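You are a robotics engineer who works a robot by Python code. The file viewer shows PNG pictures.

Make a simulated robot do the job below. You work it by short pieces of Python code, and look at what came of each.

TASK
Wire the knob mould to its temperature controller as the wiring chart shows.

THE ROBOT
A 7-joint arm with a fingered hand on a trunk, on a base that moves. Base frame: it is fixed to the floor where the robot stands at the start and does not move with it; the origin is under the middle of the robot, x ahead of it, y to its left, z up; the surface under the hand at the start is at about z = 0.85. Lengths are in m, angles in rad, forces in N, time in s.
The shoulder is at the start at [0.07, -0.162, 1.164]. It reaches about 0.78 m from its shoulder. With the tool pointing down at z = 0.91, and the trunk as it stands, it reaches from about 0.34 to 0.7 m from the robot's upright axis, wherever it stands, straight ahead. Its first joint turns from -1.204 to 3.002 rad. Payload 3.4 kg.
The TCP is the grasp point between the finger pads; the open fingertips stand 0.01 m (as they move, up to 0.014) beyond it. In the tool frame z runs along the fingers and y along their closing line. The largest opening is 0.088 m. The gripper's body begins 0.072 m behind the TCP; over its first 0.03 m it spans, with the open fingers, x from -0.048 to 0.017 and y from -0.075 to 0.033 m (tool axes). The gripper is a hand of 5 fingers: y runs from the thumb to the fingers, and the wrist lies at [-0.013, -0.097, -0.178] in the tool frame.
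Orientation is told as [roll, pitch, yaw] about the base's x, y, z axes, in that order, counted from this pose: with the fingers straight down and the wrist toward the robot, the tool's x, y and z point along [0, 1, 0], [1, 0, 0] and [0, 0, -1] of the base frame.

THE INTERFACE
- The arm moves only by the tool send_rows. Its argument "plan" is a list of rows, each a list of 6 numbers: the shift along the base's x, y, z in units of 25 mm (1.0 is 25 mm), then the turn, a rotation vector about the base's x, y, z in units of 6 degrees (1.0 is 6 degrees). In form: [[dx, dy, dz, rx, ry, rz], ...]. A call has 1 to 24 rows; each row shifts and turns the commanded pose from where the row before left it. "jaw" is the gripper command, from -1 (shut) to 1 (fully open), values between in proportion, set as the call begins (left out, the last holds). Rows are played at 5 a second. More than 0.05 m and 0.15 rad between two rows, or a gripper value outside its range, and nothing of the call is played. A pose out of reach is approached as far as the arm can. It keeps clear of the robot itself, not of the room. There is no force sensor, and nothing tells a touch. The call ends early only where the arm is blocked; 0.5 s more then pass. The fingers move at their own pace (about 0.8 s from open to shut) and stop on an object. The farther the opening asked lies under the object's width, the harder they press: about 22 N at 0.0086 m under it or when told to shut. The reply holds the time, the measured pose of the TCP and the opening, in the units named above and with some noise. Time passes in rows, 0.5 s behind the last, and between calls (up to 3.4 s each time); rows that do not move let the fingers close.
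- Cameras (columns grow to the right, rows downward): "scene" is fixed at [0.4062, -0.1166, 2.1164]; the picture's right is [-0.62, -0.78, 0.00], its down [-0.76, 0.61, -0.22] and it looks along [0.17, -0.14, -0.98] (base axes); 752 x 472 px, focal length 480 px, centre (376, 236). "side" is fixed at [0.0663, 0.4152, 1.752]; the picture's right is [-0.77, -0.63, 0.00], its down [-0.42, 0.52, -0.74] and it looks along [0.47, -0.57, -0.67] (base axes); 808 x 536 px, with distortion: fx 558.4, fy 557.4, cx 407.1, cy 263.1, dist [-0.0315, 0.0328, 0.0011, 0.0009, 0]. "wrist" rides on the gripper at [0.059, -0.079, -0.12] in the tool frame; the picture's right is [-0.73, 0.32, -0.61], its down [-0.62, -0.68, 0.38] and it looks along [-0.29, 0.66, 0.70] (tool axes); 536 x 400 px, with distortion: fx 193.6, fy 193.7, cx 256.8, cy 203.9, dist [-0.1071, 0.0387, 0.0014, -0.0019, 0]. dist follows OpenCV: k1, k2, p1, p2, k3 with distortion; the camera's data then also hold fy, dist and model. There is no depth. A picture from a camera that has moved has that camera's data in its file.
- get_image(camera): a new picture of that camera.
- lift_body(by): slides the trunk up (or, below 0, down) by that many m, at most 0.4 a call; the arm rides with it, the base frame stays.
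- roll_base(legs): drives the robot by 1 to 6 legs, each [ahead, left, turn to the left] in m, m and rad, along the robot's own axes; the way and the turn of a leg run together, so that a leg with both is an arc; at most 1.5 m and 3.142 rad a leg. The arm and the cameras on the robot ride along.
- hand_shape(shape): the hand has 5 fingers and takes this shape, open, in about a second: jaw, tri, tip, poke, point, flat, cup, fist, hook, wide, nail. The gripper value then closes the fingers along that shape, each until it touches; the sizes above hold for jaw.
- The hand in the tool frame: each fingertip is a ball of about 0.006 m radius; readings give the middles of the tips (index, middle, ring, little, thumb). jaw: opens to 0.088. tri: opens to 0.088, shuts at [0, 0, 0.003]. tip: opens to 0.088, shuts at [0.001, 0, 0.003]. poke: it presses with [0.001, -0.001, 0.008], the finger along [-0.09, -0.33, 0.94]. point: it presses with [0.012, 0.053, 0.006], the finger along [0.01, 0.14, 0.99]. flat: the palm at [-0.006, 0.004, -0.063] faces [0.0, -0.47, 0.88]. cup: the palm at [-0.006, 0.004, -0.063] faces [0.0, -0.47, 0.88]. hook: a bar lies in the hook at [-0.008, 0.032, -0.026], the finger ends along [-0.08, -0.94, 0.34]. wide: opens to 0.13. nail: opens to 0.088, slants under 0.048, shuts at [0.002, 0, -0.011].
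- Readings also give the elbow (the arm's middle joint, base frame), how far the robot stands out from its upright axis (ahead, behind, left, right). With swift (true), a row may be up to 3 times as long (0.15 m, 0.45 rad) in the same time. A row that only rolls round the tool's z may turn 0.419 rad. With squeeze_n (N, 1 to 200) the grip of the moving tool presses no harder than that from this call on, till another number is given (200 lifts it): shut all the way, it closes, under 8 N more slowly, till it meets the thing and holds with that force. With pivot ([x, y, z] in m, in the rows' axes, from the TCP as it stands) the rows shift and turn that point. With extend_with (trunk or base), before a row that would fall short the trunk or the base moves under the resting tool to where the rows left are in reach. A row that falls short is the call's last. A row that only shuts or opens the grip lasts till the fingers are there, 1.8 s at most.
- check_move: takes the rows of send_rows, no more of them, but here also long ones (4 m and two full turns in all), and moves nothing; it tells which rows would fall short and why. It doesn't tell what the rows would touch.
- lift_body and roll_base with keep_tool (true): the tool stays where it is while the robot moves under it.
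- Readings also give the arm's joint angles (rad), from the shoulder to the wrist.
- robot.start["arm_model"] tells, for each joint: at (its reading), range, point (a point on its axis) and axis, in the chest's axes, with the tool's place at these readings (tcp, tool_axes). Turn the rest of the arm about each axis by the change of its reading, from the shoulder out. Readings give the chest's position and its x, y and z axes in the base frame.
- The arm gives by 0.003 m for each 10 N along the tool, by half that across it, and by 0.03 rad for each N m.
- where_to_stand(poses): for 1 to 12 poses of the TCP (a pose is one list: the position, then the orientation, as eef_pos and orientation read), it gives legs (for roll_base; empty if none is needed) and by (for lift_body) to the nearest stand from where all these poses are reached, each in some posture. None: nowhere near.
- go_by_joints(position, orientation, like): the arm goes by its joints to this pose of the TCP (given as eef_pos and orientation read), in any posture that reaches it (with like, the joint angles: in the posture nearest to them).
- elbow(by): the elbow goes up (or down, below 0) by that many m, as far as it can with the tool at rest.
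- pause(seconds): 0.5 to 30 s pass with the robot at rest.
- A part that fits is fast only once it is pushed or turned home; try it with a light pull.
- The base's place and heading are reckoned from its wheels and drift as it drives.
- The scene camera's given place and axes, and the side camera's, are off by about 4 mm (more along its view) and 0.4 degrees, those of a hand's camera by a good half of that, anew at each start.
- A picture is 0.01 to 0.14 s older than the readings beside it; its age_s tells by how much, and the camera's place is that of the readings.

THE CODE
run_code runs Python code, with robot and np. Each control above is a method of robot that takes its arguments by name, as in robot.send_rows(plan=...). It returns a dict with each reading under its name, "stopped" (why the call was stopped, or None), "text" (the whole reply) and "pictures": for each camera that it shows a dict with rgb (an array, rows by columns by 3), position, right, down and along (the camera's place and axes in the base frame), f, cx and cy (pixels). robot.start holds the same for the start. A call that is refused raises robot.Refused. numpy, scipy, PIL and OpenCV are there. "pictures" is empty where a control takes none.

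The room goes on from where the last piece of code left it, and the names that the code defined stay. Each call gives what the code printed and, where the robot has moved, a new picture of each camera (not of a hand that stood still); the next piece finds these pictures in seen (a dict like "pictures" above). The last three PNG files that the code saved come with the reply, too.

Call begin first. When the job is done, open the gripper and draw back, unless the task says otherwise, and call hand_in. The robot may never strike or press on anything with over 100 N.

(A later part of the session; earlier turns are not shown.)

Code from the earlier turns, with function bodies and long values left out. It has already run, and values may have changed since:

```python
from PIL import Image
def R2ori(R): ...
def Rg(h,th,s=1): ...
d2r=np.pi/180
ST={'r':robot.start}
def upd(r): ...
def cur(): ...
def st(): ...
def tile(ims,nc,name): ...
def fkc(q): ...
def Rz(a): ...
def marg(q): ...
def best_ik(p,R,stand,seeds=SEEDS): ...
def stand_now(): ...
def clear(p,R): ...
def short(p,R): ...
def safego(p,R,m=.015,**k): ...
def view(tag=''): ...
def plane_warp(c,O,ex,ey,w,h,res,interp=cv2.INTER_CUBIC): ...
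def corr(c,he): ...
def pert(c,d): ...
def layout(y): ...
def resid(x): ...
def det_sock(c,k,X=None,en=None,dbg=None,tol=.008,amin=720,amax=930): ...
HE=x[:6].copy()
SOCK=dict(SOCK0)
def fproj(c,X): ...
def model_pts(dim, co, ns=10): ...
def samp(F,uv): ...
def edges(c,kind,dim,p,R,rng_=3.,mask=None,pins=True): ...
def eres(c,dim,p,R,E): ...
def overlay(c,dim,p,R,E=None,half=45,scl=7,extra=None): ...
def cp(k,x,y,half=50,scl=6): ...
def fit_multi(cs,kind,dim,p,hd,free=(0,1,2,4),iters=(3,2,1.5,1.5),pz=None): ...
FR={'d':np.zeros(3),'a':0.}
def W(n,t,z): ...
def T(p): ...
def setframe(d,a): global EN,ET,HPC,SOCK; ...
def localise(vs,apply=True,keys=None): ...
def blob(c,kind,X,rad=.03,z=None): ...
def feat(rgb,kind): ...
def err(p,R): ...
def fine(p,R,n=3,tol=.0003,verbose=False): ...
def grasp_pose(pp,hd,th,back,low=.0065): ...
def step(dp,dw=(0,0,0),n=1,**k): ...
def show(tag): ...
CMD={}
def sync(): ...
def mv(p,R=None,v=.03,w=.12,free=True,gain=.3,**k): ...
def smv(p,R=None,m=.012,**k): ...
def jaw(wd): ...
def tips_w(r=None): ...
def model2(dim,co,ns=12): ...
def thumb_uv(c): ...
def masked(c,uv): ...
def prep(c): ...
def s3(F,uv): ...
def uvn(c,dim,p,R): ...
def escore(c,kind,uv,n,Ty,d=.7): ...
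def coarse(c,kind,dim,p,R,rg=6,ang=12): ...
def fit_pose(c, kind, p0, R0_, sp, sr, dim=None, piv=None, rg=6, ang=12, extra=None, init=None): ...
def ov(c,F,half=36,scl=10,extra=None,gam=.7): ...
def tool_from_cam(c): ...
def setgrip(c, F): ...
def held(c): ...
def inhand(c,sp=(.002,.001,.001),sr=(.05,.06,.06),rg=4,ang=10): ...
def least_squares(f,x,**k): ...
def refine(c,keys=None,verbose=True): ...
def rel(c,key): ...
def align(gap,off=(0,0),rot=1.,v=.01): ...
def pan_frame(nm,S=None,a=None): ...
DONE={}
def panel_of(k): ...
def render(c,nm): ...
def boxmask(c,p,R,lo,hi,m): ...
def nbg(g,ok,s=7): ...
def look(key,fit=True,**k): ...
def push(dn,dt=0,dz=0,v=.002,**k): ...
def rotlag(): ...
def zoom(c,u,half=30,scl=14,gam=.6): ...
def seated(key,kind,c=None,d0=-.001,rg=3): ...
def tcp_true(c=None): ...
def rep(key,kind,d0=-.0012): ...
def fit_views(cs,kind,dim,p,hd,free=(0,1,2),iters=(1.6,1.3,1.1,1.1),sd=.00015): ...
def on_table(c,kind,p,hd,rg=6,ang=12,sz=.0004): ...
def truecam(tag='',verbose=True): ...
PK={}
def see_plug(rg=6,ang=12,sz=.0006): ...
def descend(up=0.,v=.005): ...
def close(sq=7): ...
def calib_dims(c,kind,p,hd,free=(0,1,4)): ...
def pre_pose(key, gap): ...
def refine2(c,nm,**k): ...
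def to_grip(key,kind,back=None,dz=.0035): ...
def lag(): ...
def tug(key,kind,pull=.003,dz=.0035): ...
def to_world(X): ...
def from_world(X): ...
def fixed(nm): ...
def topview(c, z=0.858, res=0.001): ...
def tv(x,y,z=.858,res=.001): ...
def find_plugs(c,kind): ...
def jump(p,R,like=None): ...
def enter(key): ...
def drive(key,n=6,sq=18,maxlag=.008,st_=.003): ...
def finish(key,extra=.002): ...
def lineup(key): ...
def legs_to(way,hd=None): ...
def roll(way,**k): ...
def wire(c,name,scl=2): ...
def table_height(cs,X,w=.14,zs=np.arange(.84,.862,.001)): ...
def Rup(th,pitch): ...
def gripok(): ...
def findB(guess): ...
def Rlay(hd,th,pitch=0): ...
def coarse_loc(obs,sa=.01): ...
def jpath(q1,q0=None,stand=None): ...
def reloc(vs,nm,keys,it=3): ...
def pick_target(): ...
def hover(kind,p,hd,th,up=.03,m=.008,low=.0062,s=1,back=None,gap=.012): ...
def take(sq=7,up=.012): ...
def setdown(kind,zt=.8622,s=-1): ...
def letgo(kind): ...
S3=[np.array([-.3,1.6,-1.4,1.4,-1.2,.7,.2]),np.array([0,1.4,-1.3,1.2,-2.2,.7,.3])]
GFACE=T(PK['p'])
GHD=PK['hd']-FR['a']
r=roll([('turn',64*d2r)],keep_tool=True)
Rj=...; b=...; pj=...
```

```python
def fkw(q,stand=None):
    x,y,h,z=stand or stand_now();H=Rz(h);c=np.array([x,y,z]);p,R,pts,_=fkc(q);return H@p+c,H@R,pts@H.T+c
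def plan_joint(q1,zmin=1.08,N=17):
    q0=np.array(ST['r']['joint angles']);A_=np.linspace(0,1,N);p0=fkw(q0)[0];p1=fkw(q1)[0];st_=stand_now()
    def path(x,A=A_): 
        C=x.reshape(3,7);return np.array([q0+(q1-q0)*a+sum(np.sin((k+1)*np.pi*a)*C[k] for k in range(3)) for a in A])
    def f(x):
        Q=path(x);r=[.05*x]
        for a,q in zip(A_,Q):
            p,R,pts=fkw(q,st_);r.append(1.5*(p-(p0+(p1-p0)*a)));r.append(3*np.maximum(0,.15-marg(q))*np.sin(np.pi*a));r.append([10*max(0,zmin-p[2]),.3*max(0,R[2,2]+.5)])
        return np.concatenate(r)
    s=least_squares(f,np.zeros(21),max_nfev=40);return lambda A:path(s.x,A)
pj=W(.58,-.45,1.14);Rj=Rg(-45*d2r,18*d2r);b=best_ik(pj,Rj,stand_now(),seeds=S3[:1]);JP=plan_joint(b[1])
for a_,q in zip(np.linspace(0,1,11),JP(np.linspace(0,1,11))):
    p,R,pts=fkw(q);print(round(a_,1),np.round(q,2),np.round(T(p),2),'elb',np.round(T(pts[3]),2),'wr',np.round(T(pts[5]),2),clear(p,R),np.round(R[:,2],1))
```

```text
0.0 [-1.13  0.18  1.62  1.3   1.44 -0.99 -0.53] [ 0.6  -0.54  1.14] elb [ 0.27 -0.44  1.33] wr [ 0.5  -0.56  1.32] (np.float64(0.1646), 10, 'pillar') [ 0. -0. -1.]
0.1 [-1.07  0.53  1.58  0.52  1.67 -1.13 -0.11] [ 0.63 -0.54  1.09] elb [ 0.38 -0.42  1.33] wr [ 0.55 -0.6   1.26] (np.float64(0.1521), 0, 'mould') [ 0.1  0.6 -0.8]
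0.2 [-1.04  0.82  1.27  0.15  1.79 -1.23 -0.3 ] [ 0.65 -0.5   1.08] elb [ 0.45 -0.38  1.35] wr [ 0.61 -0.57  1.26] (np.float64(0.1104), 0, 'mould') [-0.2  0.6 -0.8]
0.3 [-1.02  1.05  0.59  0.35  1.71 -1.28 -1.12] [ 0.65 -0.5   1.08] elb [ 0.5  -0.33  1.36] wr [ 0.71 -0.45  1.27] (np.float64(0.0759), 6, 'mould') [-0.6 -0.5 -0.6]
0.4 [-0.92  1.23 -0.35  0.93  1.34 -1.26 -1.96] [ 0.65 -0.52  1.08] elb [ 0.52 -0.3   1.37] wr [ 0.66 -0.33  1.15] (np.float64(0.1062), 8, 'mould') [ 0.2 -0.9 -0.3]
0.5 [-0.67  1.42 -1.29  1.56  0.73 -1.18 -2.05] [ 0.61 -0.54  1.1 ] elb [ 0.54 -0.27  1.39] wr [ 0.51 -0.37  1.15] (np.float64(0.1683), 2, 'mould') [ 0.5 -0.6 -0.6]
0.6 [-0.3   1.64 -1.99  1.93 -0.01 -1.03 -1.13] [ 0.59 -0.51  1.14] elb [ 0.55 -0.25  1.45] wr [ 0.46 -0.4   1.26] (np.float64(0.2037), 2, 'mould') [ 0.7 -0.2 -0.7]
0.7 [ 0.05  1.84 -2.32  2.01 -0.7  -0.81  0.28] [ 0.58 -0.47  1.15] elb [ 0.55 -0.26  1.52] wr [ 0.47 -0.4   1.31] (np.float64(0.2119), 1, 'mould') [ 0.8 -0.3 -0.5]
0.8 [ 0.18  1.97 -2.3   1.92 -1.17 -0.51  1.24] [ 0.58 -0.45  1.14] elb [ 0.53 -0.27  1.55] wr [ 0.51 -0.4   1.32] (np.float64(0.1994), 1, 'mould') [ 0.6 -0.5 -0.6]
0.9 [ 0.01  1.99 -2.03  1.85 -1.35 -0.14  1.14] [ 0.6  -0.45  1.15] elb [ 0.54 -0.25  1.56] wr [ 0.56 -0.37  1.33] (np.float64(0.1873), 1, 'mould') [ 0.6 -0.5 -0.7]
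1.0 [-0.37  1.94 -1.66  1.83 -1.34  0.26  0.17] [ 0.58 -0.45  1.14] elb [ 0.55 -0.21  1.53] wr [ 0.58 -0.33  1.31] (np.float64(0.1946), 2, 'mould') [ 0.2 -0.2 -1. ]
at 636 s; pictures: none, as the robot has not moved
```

```python
def run_joint(JP,A):
    for a_,q in zip(A,JP(np.array(A))):
        p,R,_=fkw(q)
        try: upd(robot.go_by_joints(position=list(map(float,p)),orientation=list(map(float,R2ori(R))),like=list(map(float,q))))
        except robot.Refused as e: print(a_,'refused',e);return False
        sync();qa=np.array(ST['r']['joint angles']);print(round(a_,2),np.round(qa,2),'dev',np.round(abs(qa-q).max(),2),np.round(T(cur()[0]),2),ST['r'].get('stopped'))
        if abs(qa-q).max()>.6 or ST['r'].get('stopped'): return False
    return True
print(run_joint(JP,[.08,.2,.3,.4,.5,.6,.7,.85,1.]));st()
```

```text
0.08 [-1.07  0.45  1.65  0.67  1.58 -1.12 -0.16] dev 0.05 [ 0.63 -0.54  1.1 ] None
0.2 [-1.06  0.76  1.37  0.27  1.69 -1.23 -0.23] dev 0.12 [ 0.65 -0.5   1.08] None
0.3 [-1.02  1.03  0.73  0.35  1.58 -1.31 -1.12] dev 0.14 [ 0.65 -0.5   1.08] None
0.4 [-0.94  1.25 -0.36  0.95  1.37 -1.25 -1.95] dev 0.03 [ 0.65 -0.52  1.08] None
0.5 [-0.78  1.43 -1.18  1.57  0.72 -1.18 -2.05] dev 0.11 [ 0.61 -0.54  1.1 ] None
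0.6 [-0.45  1.62 -1.85  1.94 -0.02 -1.04 -1.11] dev 0.16 [ 0.59 -0.51  1.14] None
0.7 [-0.    1.85 -2.3   2.03 -0.72 -0.83  0.3 ] dev 0.05 [ 0.57 -0.47  1.16] None
0.85 [ 0.15  2.01 -2.2   1.9  -1.28 -0.33  1.31] dev 0.03 [ 0.59 -0.45  1.14] None
1.0 [-0.39  1.95 -1.66  1.85 -1.36  0.24  0.18] dev 0.02 [ 0.58 -0.45  1.14] None
True
p [0.4662, -0.5434, 1.1446] o [0.31, -0.004, -2.352] w 0.0304 q [-0.391, 1.95, -1.662, 1.85, -1.356, 0.237, 0.185] elb [0.4891, -0.2943, 1.5376] chest [0.0334, -0.189, 1.456]
at 653 s; pictures: scene, wrist, side
```

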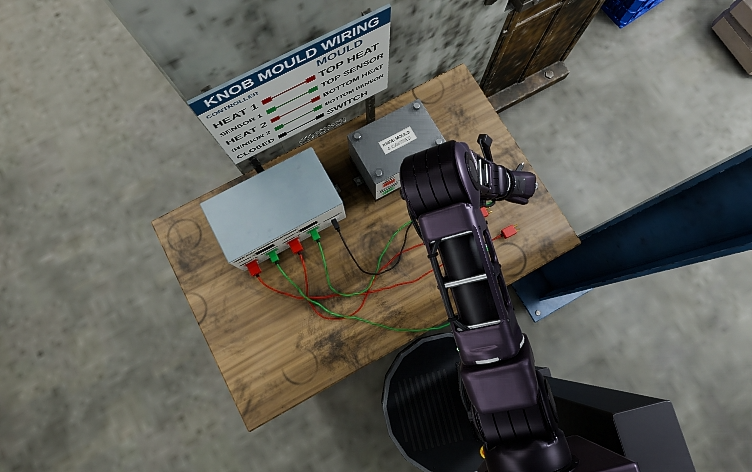

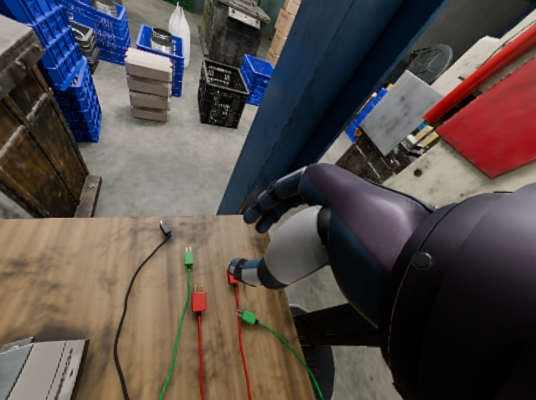

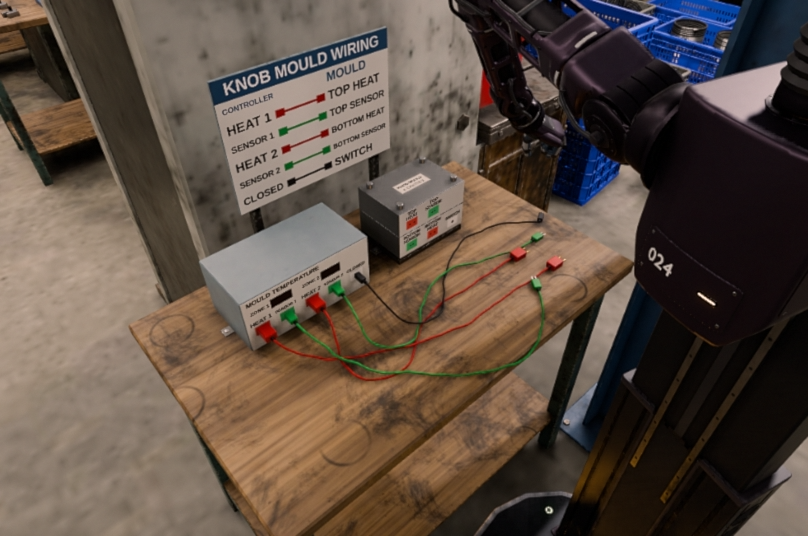

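```python
roll([(.093,-.29)]);print(ST['r']['stands out']);upd(robot.lift_body(by=-.17));sync();st()
assert smv(W(.60,-.42,.96),Rg(-20*d2r,18*d2r),v=.03)
upd(robot.lift_body(by=float(1.225-ST['r']['chest position'][2]),keep_tool=True));sync();st()
vs=[]
for p,R in[(W(.62,-.38,.95),Rg(-5*d2r,18*d2r)),(W(.65,-.35,.93),Rg(0*d2r,20*d2r)),(W(.64,-.42,.93),Rg(-10*d2r,20*d2r))]:
    print(smv(p,R,v=.03),T(ST['r']['elbow']),ST['r']['joint angles']);vs.append(view('loc'));c=corr(vs[-1],HE)
    print([(k,det_sock(c,k,tol=.03,amin=500,amax=1300),np.round(fproj(c,SOCK[k]))) for k in('TH','TS','BS','BH')])
tile([Image.fromarray(v['rgb']) for v in vs],2,'a.png')
```

```text
[[-0.107, -0.036, 0.0]] -> n,t [ 0.0842 -0.2884] hd 64.2 tcp [ 0.5862 -0.5625  1.143 ]
[0.261, 0.261, 0.261, 0.613]
p [0.4513, -0.6554, 0.9755] o [0.314, 0.001, -2.356] w 0.0304 q [-0.398, 1.946, -1.655, 1.848, -1.358, 0.236, 0.195] elb [0.475, -0.4062, 1.3689] chest [0.0182, -0.2986, 1.2881]
p [0.4912, -0.5189, 0.9596] o [0.319, 0.002, -1.915] w 0.0304 q [-0.408, 2.262, -1.312, 2.25, -2.079, 0.538, 0.71] elb [0.4566, -0.3488, 1.3839] chest [0.0179, -0.2976, 1.2248]
True [ 0.5328 -0.2603  1.3802] [-0.396, 2.232, -1.206, 2.257, -2.243, 0.674, 0.682]
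[('TH', None, array([-787.,  418.])), ('TS', None, array([ 30., 188.])), ('BS', None, array([-83., 331.])), ('BH', (array([ 67.9103, 238.8526]), np.float64(853.9200000000001)), array([ 73., 234.]))]
True [ 0.5461 -0.2639  1.356 ] [-0.426, 2.162, -1.086, 2.161, -2.243, 0.744, 0.627]
[('TH', None, array([-38., 233.])), ('TS', (array([112.8286, 164.2485]), np.float64(795.04)), array([121., 162.])), ('BS', None, array([ 53., 273.])), ('BH', (array([130.1269, 215.9256]), np.float64(830.88)), array([136., 214.]))]
True [ 0.545  -0.2788  1.3531] [-0.374, 2.14, -1.312, 2.128, -2.281, 0.614, 0.728]
[('TH', None, array([-255147.,  122623.])), ('TS', None, array([-208.,  300.])), ('BS', None, array([-1203.,  1135.])), ('BH', None, array([ 15., 307.]))]
at 666 s; pictures: scene, wrist, side, a.png
```

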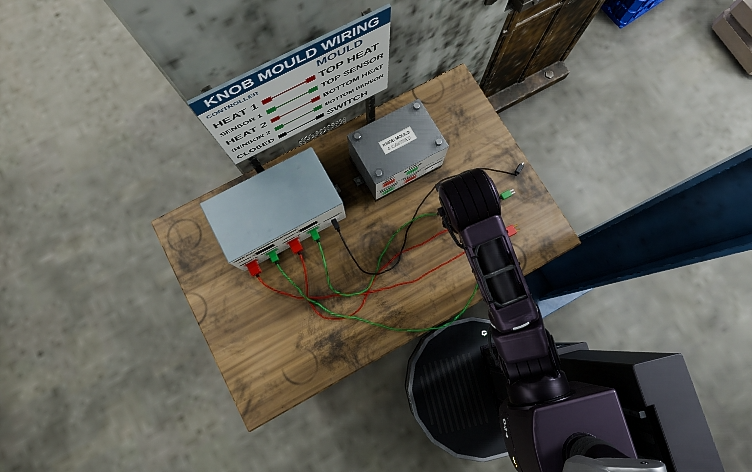

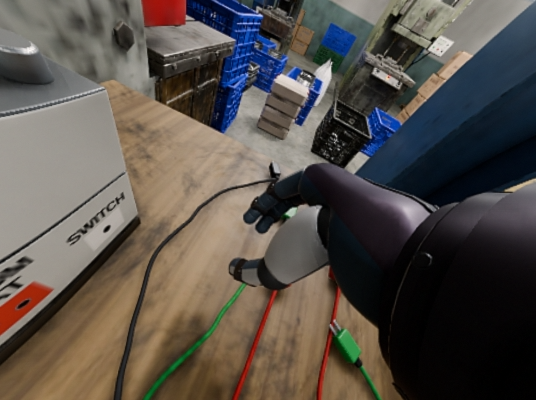

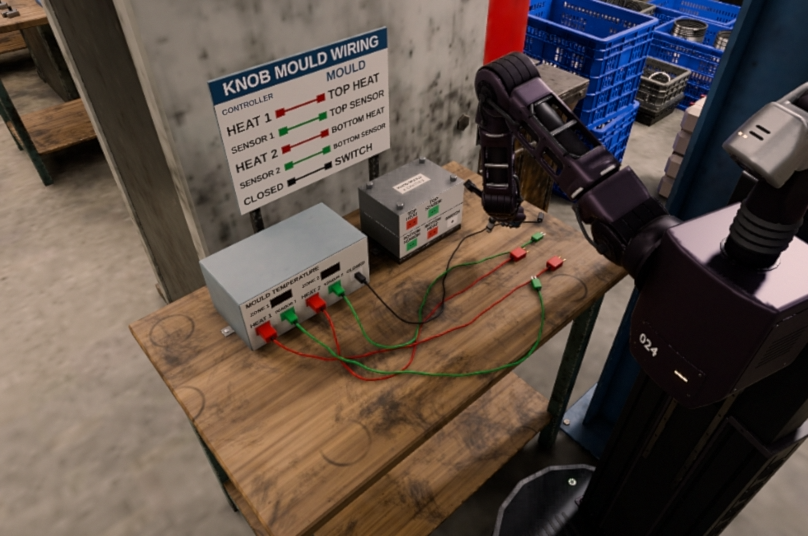

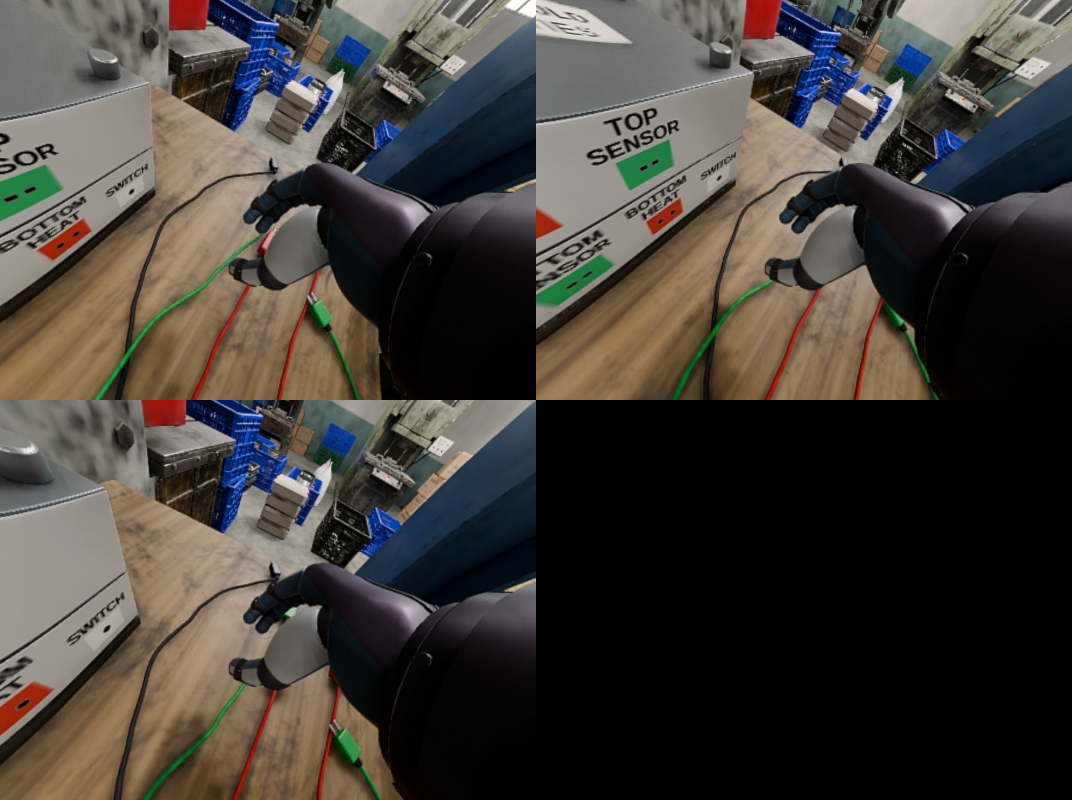

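```python
for p,R in[(W(.65,-.29,.93),Rg(5*d2r,18*d2r)),(W(.67,-.25,.92),Rg(-8*d2r,20*d2r))]:
    print(smv(p,R,v=.03),T(ST['r']['elbow']),ST['r']['joint angles']);vs.append(view('loc'))
def autoloc(vs,keys=('TH','TS','BS','BH')):
    obs=[]
    for v in vs:
        c=corr(v,HE)
        for k in keys:
            if k in DONE: continue
            o=det_sock(c,k,tol=.03,amin=650,amax=1100)
            if o: obs.append((v,k,o[0]))
    print(len(obs),'obs')
    if obs: coarse_loc(obs,sa=.004)
    reloc(vs,'mould',['TH','TS','BS','BH','SW'],it=4)
autoloc(vs);print(T([*ST['r']['robot x, y, heading'][:2],0]))
tile([Image.fromarray(v['rgb']) for v in vs[3:]],2,'a.png')
```

```text
True [ 0.5449 -0.2388  1.3545] [-0.515, 2.21, -0.857, 2.161, -2.084, 0.805, 0.482]
True [ 0.5501 -0.2226  1.3352] [-0.648, 2.173, -0.588, 1.95, -1.686, 0.922, 0.353]
11 obs
[-0.0185  0.0093 -0.0142] [-0.5 -0.2  1.5  1.6  1.1  1.2 -0.8 -0.4 -0.1 -0.3 -0.3 -0.1 -0.   0.  -0.3 -0.9 -0.3 -0.3 -0.4 -0.4 -0.2 -0.4  0.8]
panel: tcp corr [ 0.4 -0.   0.2] sd [0.07 0.05 0.03] rot [1.5 3.4 0.5] n 11486 s 0.023 corr 0.99
panel: tcp corr [-1.5 -0.2 -0.2] sd [0.02 0.02 0.02] rot [1.4 2.2 0.8] n 17909 s 0.021 corr 0.99
panel: tcp corr [ 1.1  0.6 -0.6] sd [0.06 0.09 0.08] rot [3.  1.4 0.5] n 7151 s 0.021 corr 0.99
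panel: tcp corr [-0.6  0.3  1.1] sd [0.03 0.03 0.03] rot [1.4 3.7 1. ] n 15995 s 0.033 corr 0.98
panel: tcp corr [-0.2 -0.3  0.5] sd [0.04 0.06 0.05] rot [ 1.1 -0.   1.5] n 10520 s 0.036 corr 0.97
frame [-0.0201  0.0075  0.0002] -0.6581124884598266
[ 0.0846 -0.289  -0.0002]
at 669 s; pictures: scene, wrist, side, a.png
```

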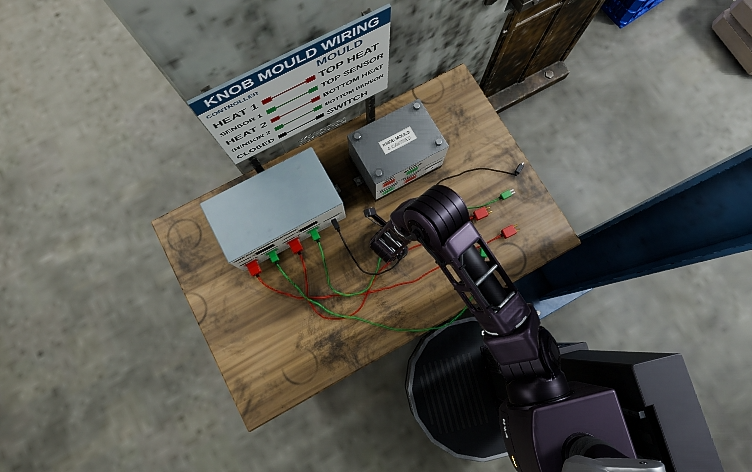

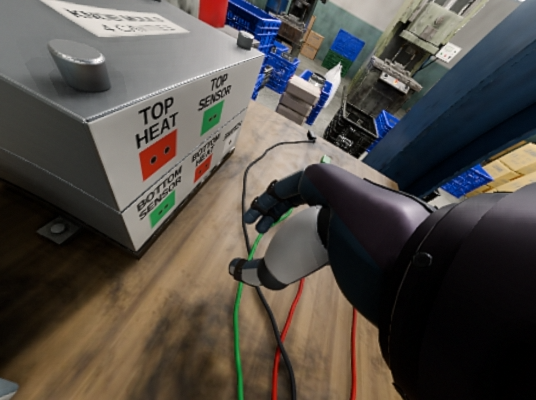

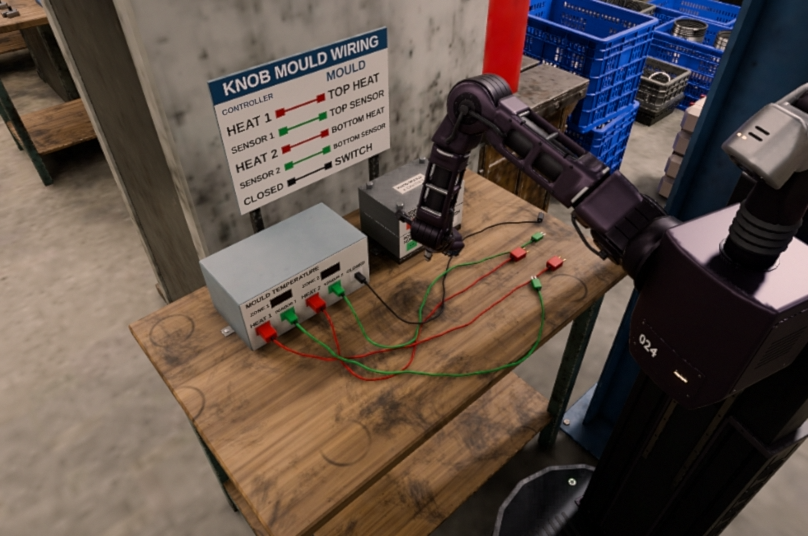

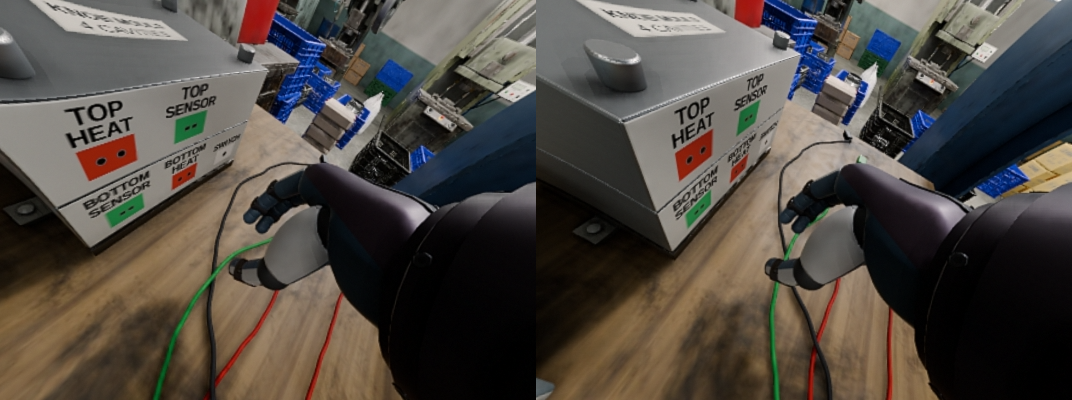

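```python
a=FR['a']
def goto_hover(kind,face,hd,th,via,**k):
    for p,h in via:
        if not smv(p,Rg(h,th),v=.035,w=.14): return False
    return hover(kind,face,hd,th,**k)
hd=GHD+a
print(goto_hover('g',W(*GFACE),hd,18*d2r,[(W(.59,-.42,.95),-40*d2r),(W(.59,-.52,.93),hd)],up=.03));st()
ims=[see_plug(rg=8,sz=.0004)];tile(ims,2,'a.png');print(clear(*cur()))
```

```text
True
p [0.4668, -0.6295, 0.893] o [0.311, -0.002, 2.912] w 0.0304 q [0.103, 1.766, -1.965, 1.211, -0.208, 1.107, -0.131] elb [0.4637, -0.4503, 1.2604] chest [0.0186, -0.2985, 1.2246]
cam by reading plug [ 0.5964 -0.5557  0.8577] hd -103.1 rel [ 18.5   1.6 -35.2] dh -0.1 dz -0.1 n 71 rms 0.25
(np.float64(0.0296), 1, 'table')
at 675 s; pictures: scene, wrist, side, a.png
```

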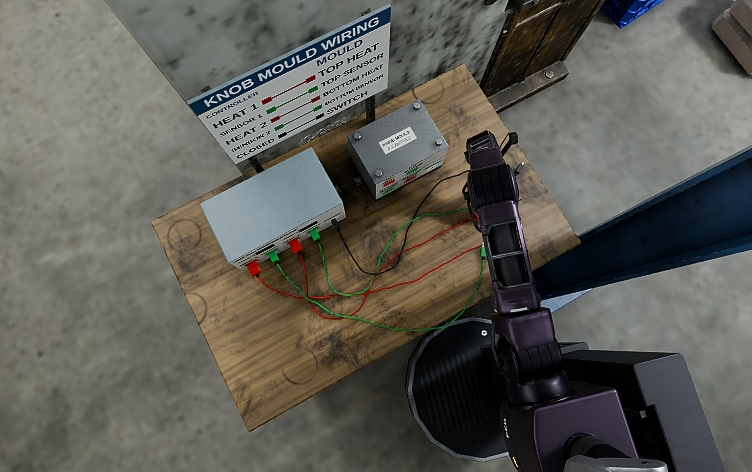

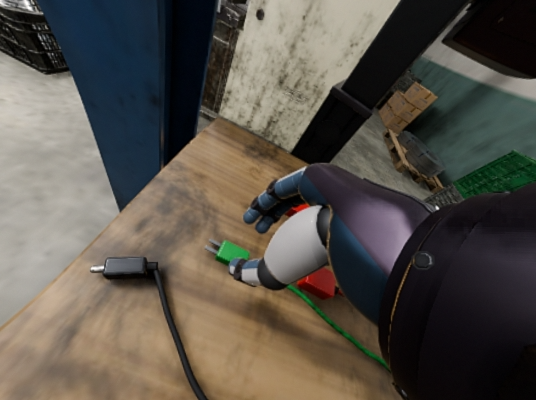

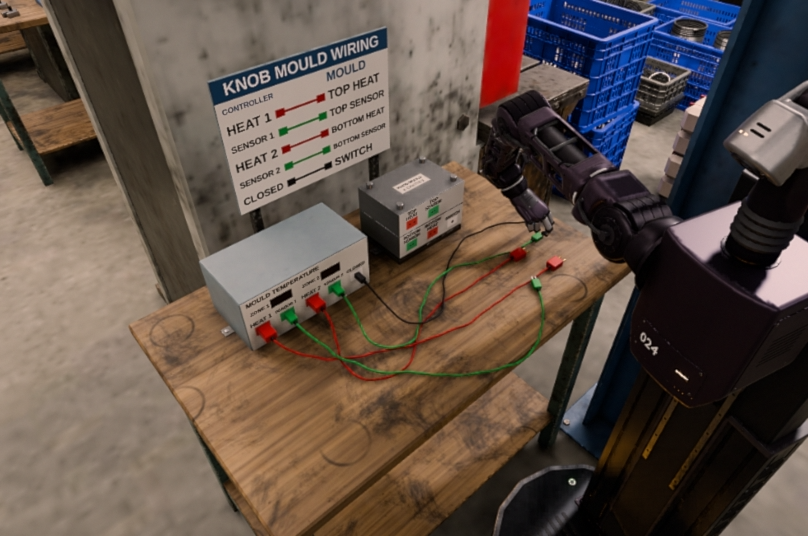

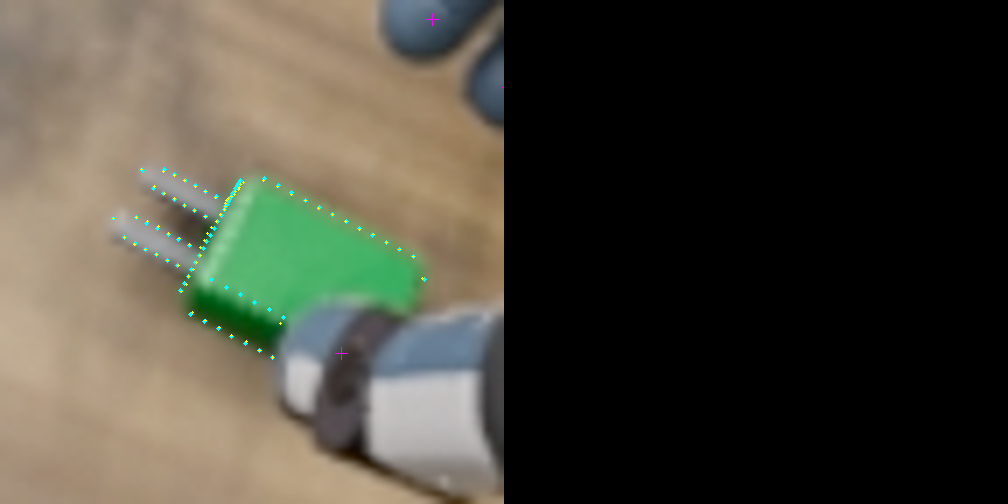

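```python
descend(.008);ims=[see_plug(sz=.0003)];ims+=take(sq=8);st();tile(ims,2,'a.png')
```

```text
cam by reading plug [ 0.5959 -0.5553  0.8578] hd -102.4 rel [ 17.6   0.  -13.2] dh 0.6 dz 0.0 n 79 rms 0.21
cam by reading plug [ 0.5973 -0.5549  0.8577] hd -102.2 rel [17.5  3.3 -5.2] dh 0.3 dz -0.1 n 78 rms 0.23
cam by reading plug [ 0.5985 -0.5548  0.8578] hd -101.3 rel [17.6  2.6 -5.5] dh 1.3 dz 0.0 n 70 rms 0.27
w 0.0125 [[0.0078, 0.0119, 0.004], [-0.0067, 0.0121, 0.0027], [-0.0001, -0.0149, 0.0012]]
inhand d(mm) [-0.1 -0.3 -0.3] rpy [-0.1 -0.6  1.1] sd [0.1 0.3 0.5] [1.8 1.2 0.8] n 72 rms 0.26 w 0.0125 [[0.0078, 0.0119, 0.004], [-0.0067, 0.0121, 0.0027], [-0.0001, -0.0149, 0.0012]]
p [0.4674, -0.6292, 0.8753] o [0.312, -0.004, 2.922] w 0.0125 q [0.098, 1.707, -1.981, 1.162, -0.18, 1.098, -0.145] elb [0.4659, -0.4517, 1.2429] chest [0.0187, -0.2986, 1.2246]
at 683 s; pictures: scene, wrist, side, a.png
```

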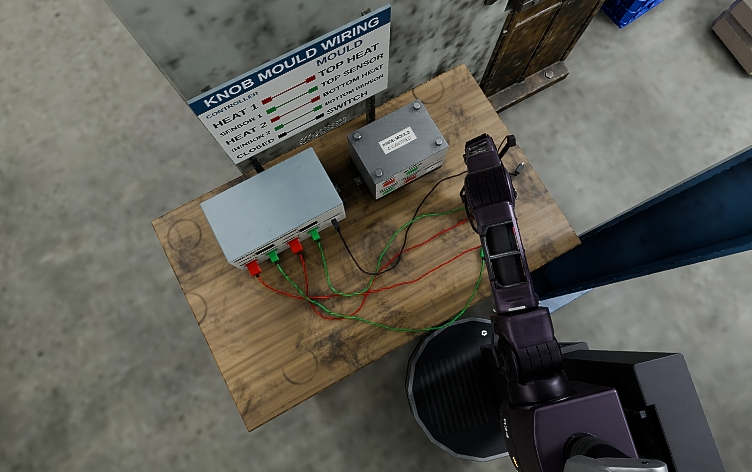

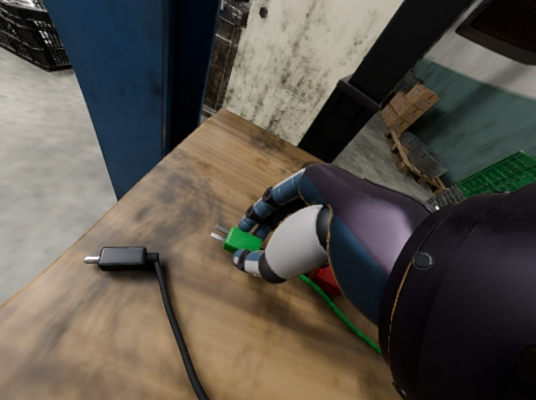

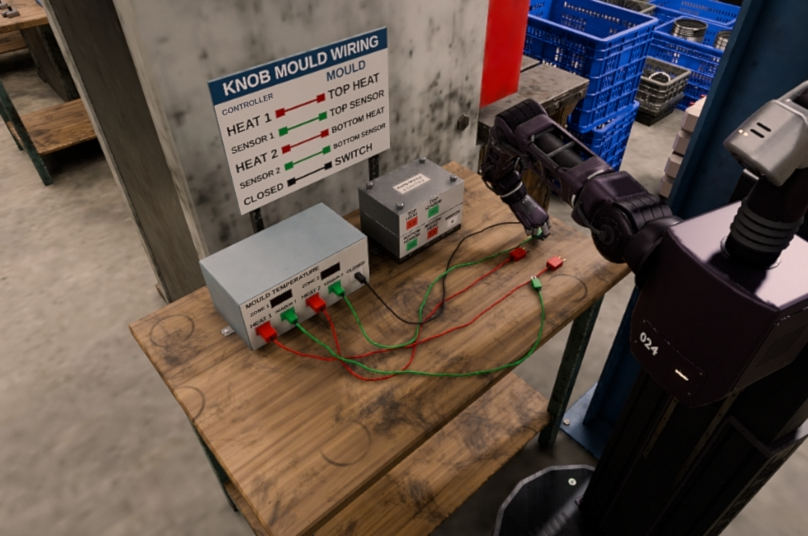

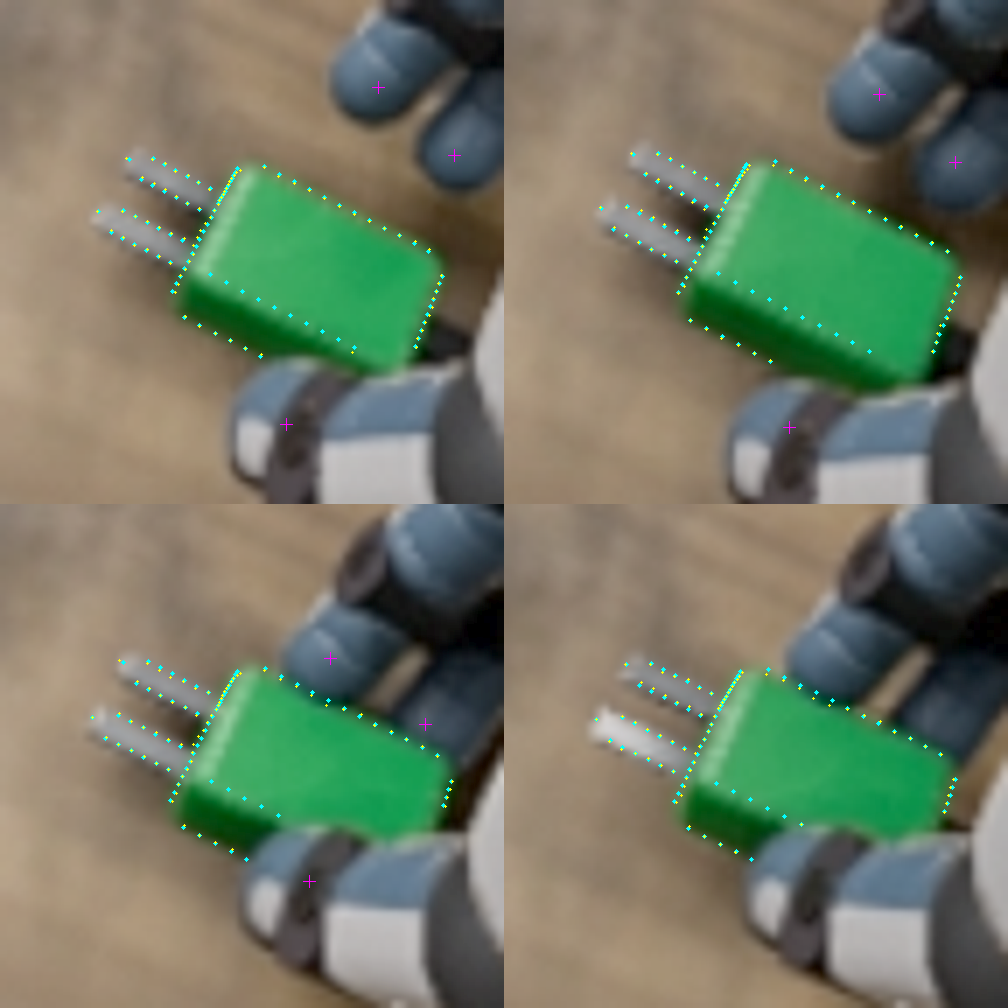

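```python
def carry(way,th,v=.025):
    global ims
    for pos,hd in way:
        if not smv(W(*pos),Rg(hd*d2r+FR['a'],th*d2r),v=v,w=.1): return False
        if not gripok(): print('slipping');return False
    return True
ims=[];mv(CMD['p']+[0,0,.04],v=.012,free=False)
print(carry([((.57,-.47,.96),-68),((.56,-.38,.98),-35),((.60,-.29,.96),-12)],18))
tile(ims,3,'a.png');Image.fromarray(topview(fixed('side')).astype(np.uint8)).save('top2.png')
```

```text
inhand d(mm) [-0.3 -0.1 -0.4] rpy [ 0.7 -1.4  1.6] sd [0.1 0.3 0.5] [2.8 1.4 0.9] n 74 rms 0.33 w 0.0133 [[0.0072, 0.0106, 0.0037], [-0.0067, 0.0121, 0.0027], [-0.0016, -0.0155, 0.002]]
[ 0.5698 -0.4699  0.9601] [-0.164, 2.173, -1.504, 1.929, -0.86, 0.742, 0.096]
inhand d(mm) [-0.2 -0.2 -0.3] rpy [0.5 0.4 0.9] sd [0.1 0.3 0.5] [2.2 1.4 1. ] n 81 rms 0.37 w 0.0133 [[0.0072, 0.0106, 0.0037], [-0.0067, 0.0121, 0.0027], [-0.0016, -0.0155, 0.002]]
[ 0.5585 -0.379   0.9805] [-0.517, 2.416, -1.114, 2.323, -1.464, 0.518, 0.513]
inhand d(mm) [-0.4 -0.4 -0.4] rpy [0.6 1.4 1.1] sd [0.1 0.3 0.5] [2.1 1.4 0.9] n 80 rms 0.32 w 0.0132 [[0.0072, 0.0106, 0.0037], [-0.0067, 0.0121, 0.0027], [-0.0016, -0.0155, 0.002]]
[ 0.5999 -0.2903  0.9603] [-0.527, 2.346, -0.78, 2.271, -1.705, 0.801, 0.55]
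True
at 691 s; pictures: scene, wrist, side, a.png, top2.png
```

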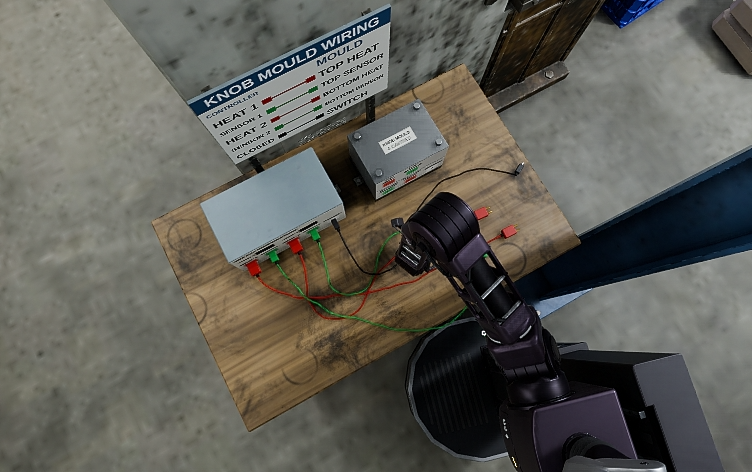

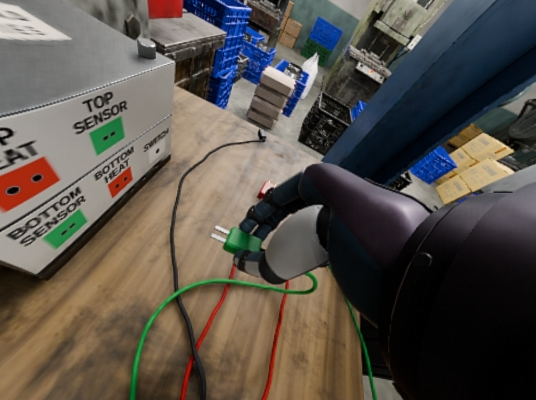

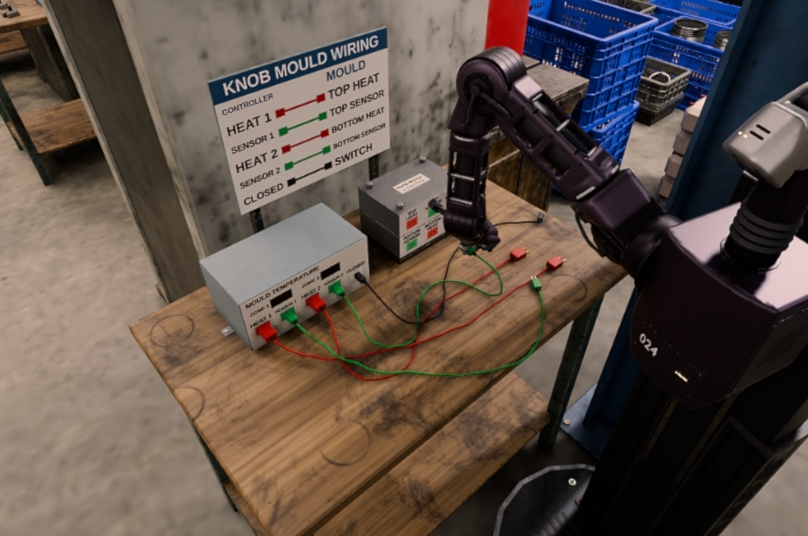

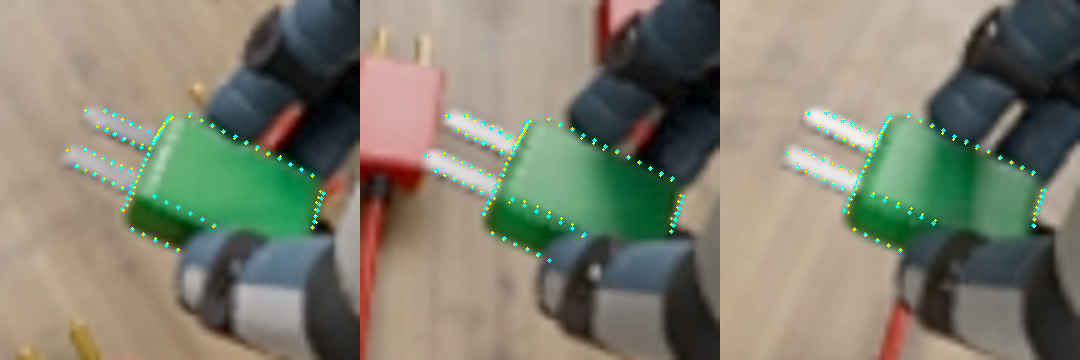

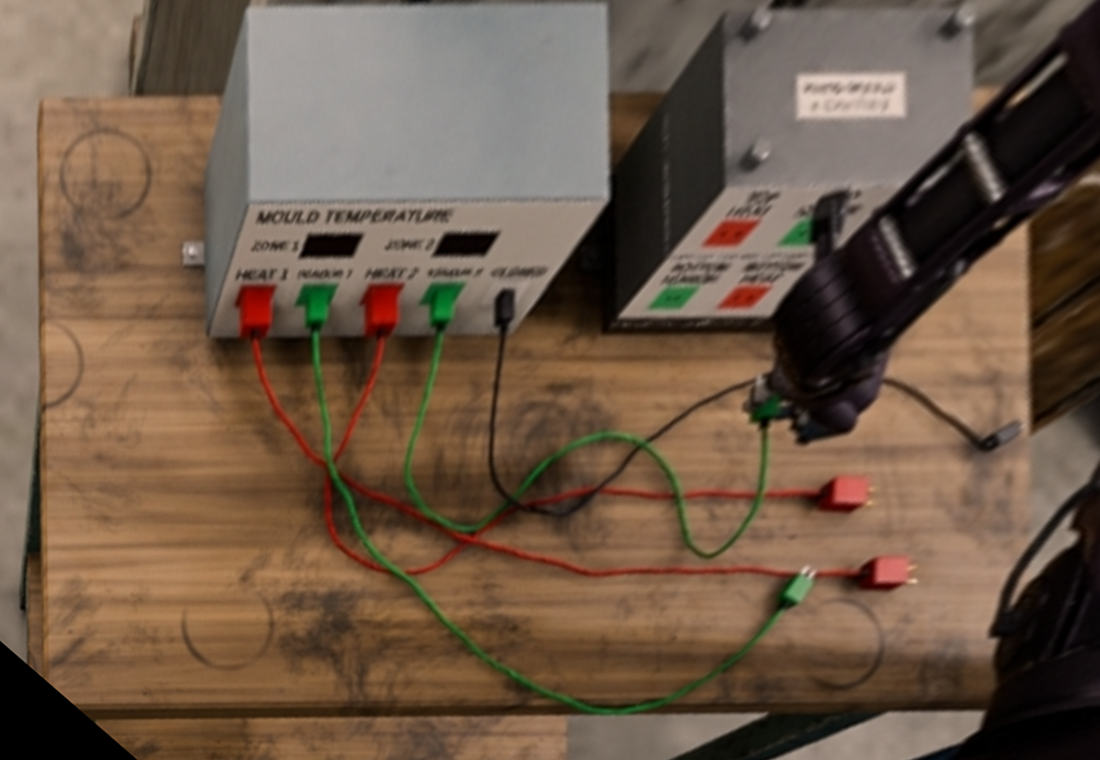

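```python
ims=[]
p,R=pre_pose('BS',.045);print(T(p),R2ori(R),clear(*pre_pose('BS',-.013)))
assert smv(p+[0,0,.015],R,v=.02,w=.1);print(gripok())
p,R=pre_pose('BS',.04);assert smv(p,R,v=.01)
ims=[i.resize((504,504)) for i in ims[-1:]]+lineup('BS');st();tile(ims,2,'a.png')
```

```text
[ 0.677  -0.2571  0.8996] [ 0.3347 -0.0142 -1.7885] (np.float64(0.0011), 0, 'mould')
inhand d(mm) [-0.5 -0.4 -0.3] rpy [0.7 1.4 2.2] sd [0.1 0.3 0.5] [2.2 1.4 1. ] n 77 rms 0.35 w 0.0132 [[0.0072, 0.0106, 0.0037], [-0.0067, 0.0121, 0.0027], [-0.0016, -0.0155, 0.002]]
[ 0.6771 -0.2573  0.9155] [-0.723, 2.169, -0.55, 1.866, -1.566, 0.902, 0.298]
True
panel: tcp corr [-0.4  0.7  0.6] sd [0.03 0.06 0.03] rot [1.6 1.7 0.6] n 12158 s 0.039 corr 0.97
inhand d(mm) [-0.8 -0.2 -0.3] rpy [-0.7  1.   3.1] sd [0.1 0.3 0.5] [1.7 1.2 0.9] n 77 rms 0.35 w 0.0126 [[0.0072, 0.0106, 0.0037], [-0.0067, 0.0121, 0.0027], [-0.0016, -0.0155, 0.002]]
tip n,t,z mm [-39.8   1.1   0.6] roll,pitch,yaw [-1.2 -0.2  0.8]
   lag n,t,z [ 0.4 -0.6  0.3]
panel: tcp corr [1.  0.8 0.1] sd [0.04 0.13 0.09] rot [ 0.9  2.2 -1.2] n 6313 s 0.04 corr 0.97
inhand d(mm) [-0.8 -0.1 -0.3] rpy [-1.1  2.   2.8] sd [0.1 0.3 0.5] [1.7 1.3 0.9] n 72 rms 0.34 w 0.0123 [[0.0072, 0.0106, 0.0037], [-0.0067, 0.0121, 0.0027], [-0.0016, -0.015, 0.0016]]
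tip n,t,z mm [-15.2   0.5  -0.2] roll,pitch,yaw [-0.4  0.9 -0.2]
   lag n,t,z [ 0.3 -0.7 -0.1]
panel: tcp corr [-1.6 -0.   0.2] sd [0.09 0.41 0.31] rot [-0.   0.7 -1.5] n 3242 s 0.071 corr 0.92
inhand d(mm) [-0.4  0.1 -0.1] rpy [-0.1  1.3  1.8] sd [0.1 0.4 0.5] [1.8 1.4 1. ] n 72 rms 0.33 w 0.0134 [[0.0072, 0.0106, 0.0037], [-0.0067, 0.0121, 0.0027], [-0.0007, -0.0155, 0.0025]]
tip n,t,z mm [-1.8 -0.7  0.4] roll,pitch,yaw [ 0.6 -0.5 -0.8]
   lag n,t,z [-0.1 -0.3 -0.9]
p [0.6402, -0.3785, 0.9008] o [0.342, 0.011, -1.812] w 0.0134 q [-0.798, 2.08, -0.478, 1.646, -1.497, 0.911, 0.141] elb [0.4916, -0.3196, 1.3039] chest [0.0184, -0.2988, 1.223]
at 698 s; pictures: scene, wrist, side, a.png
```

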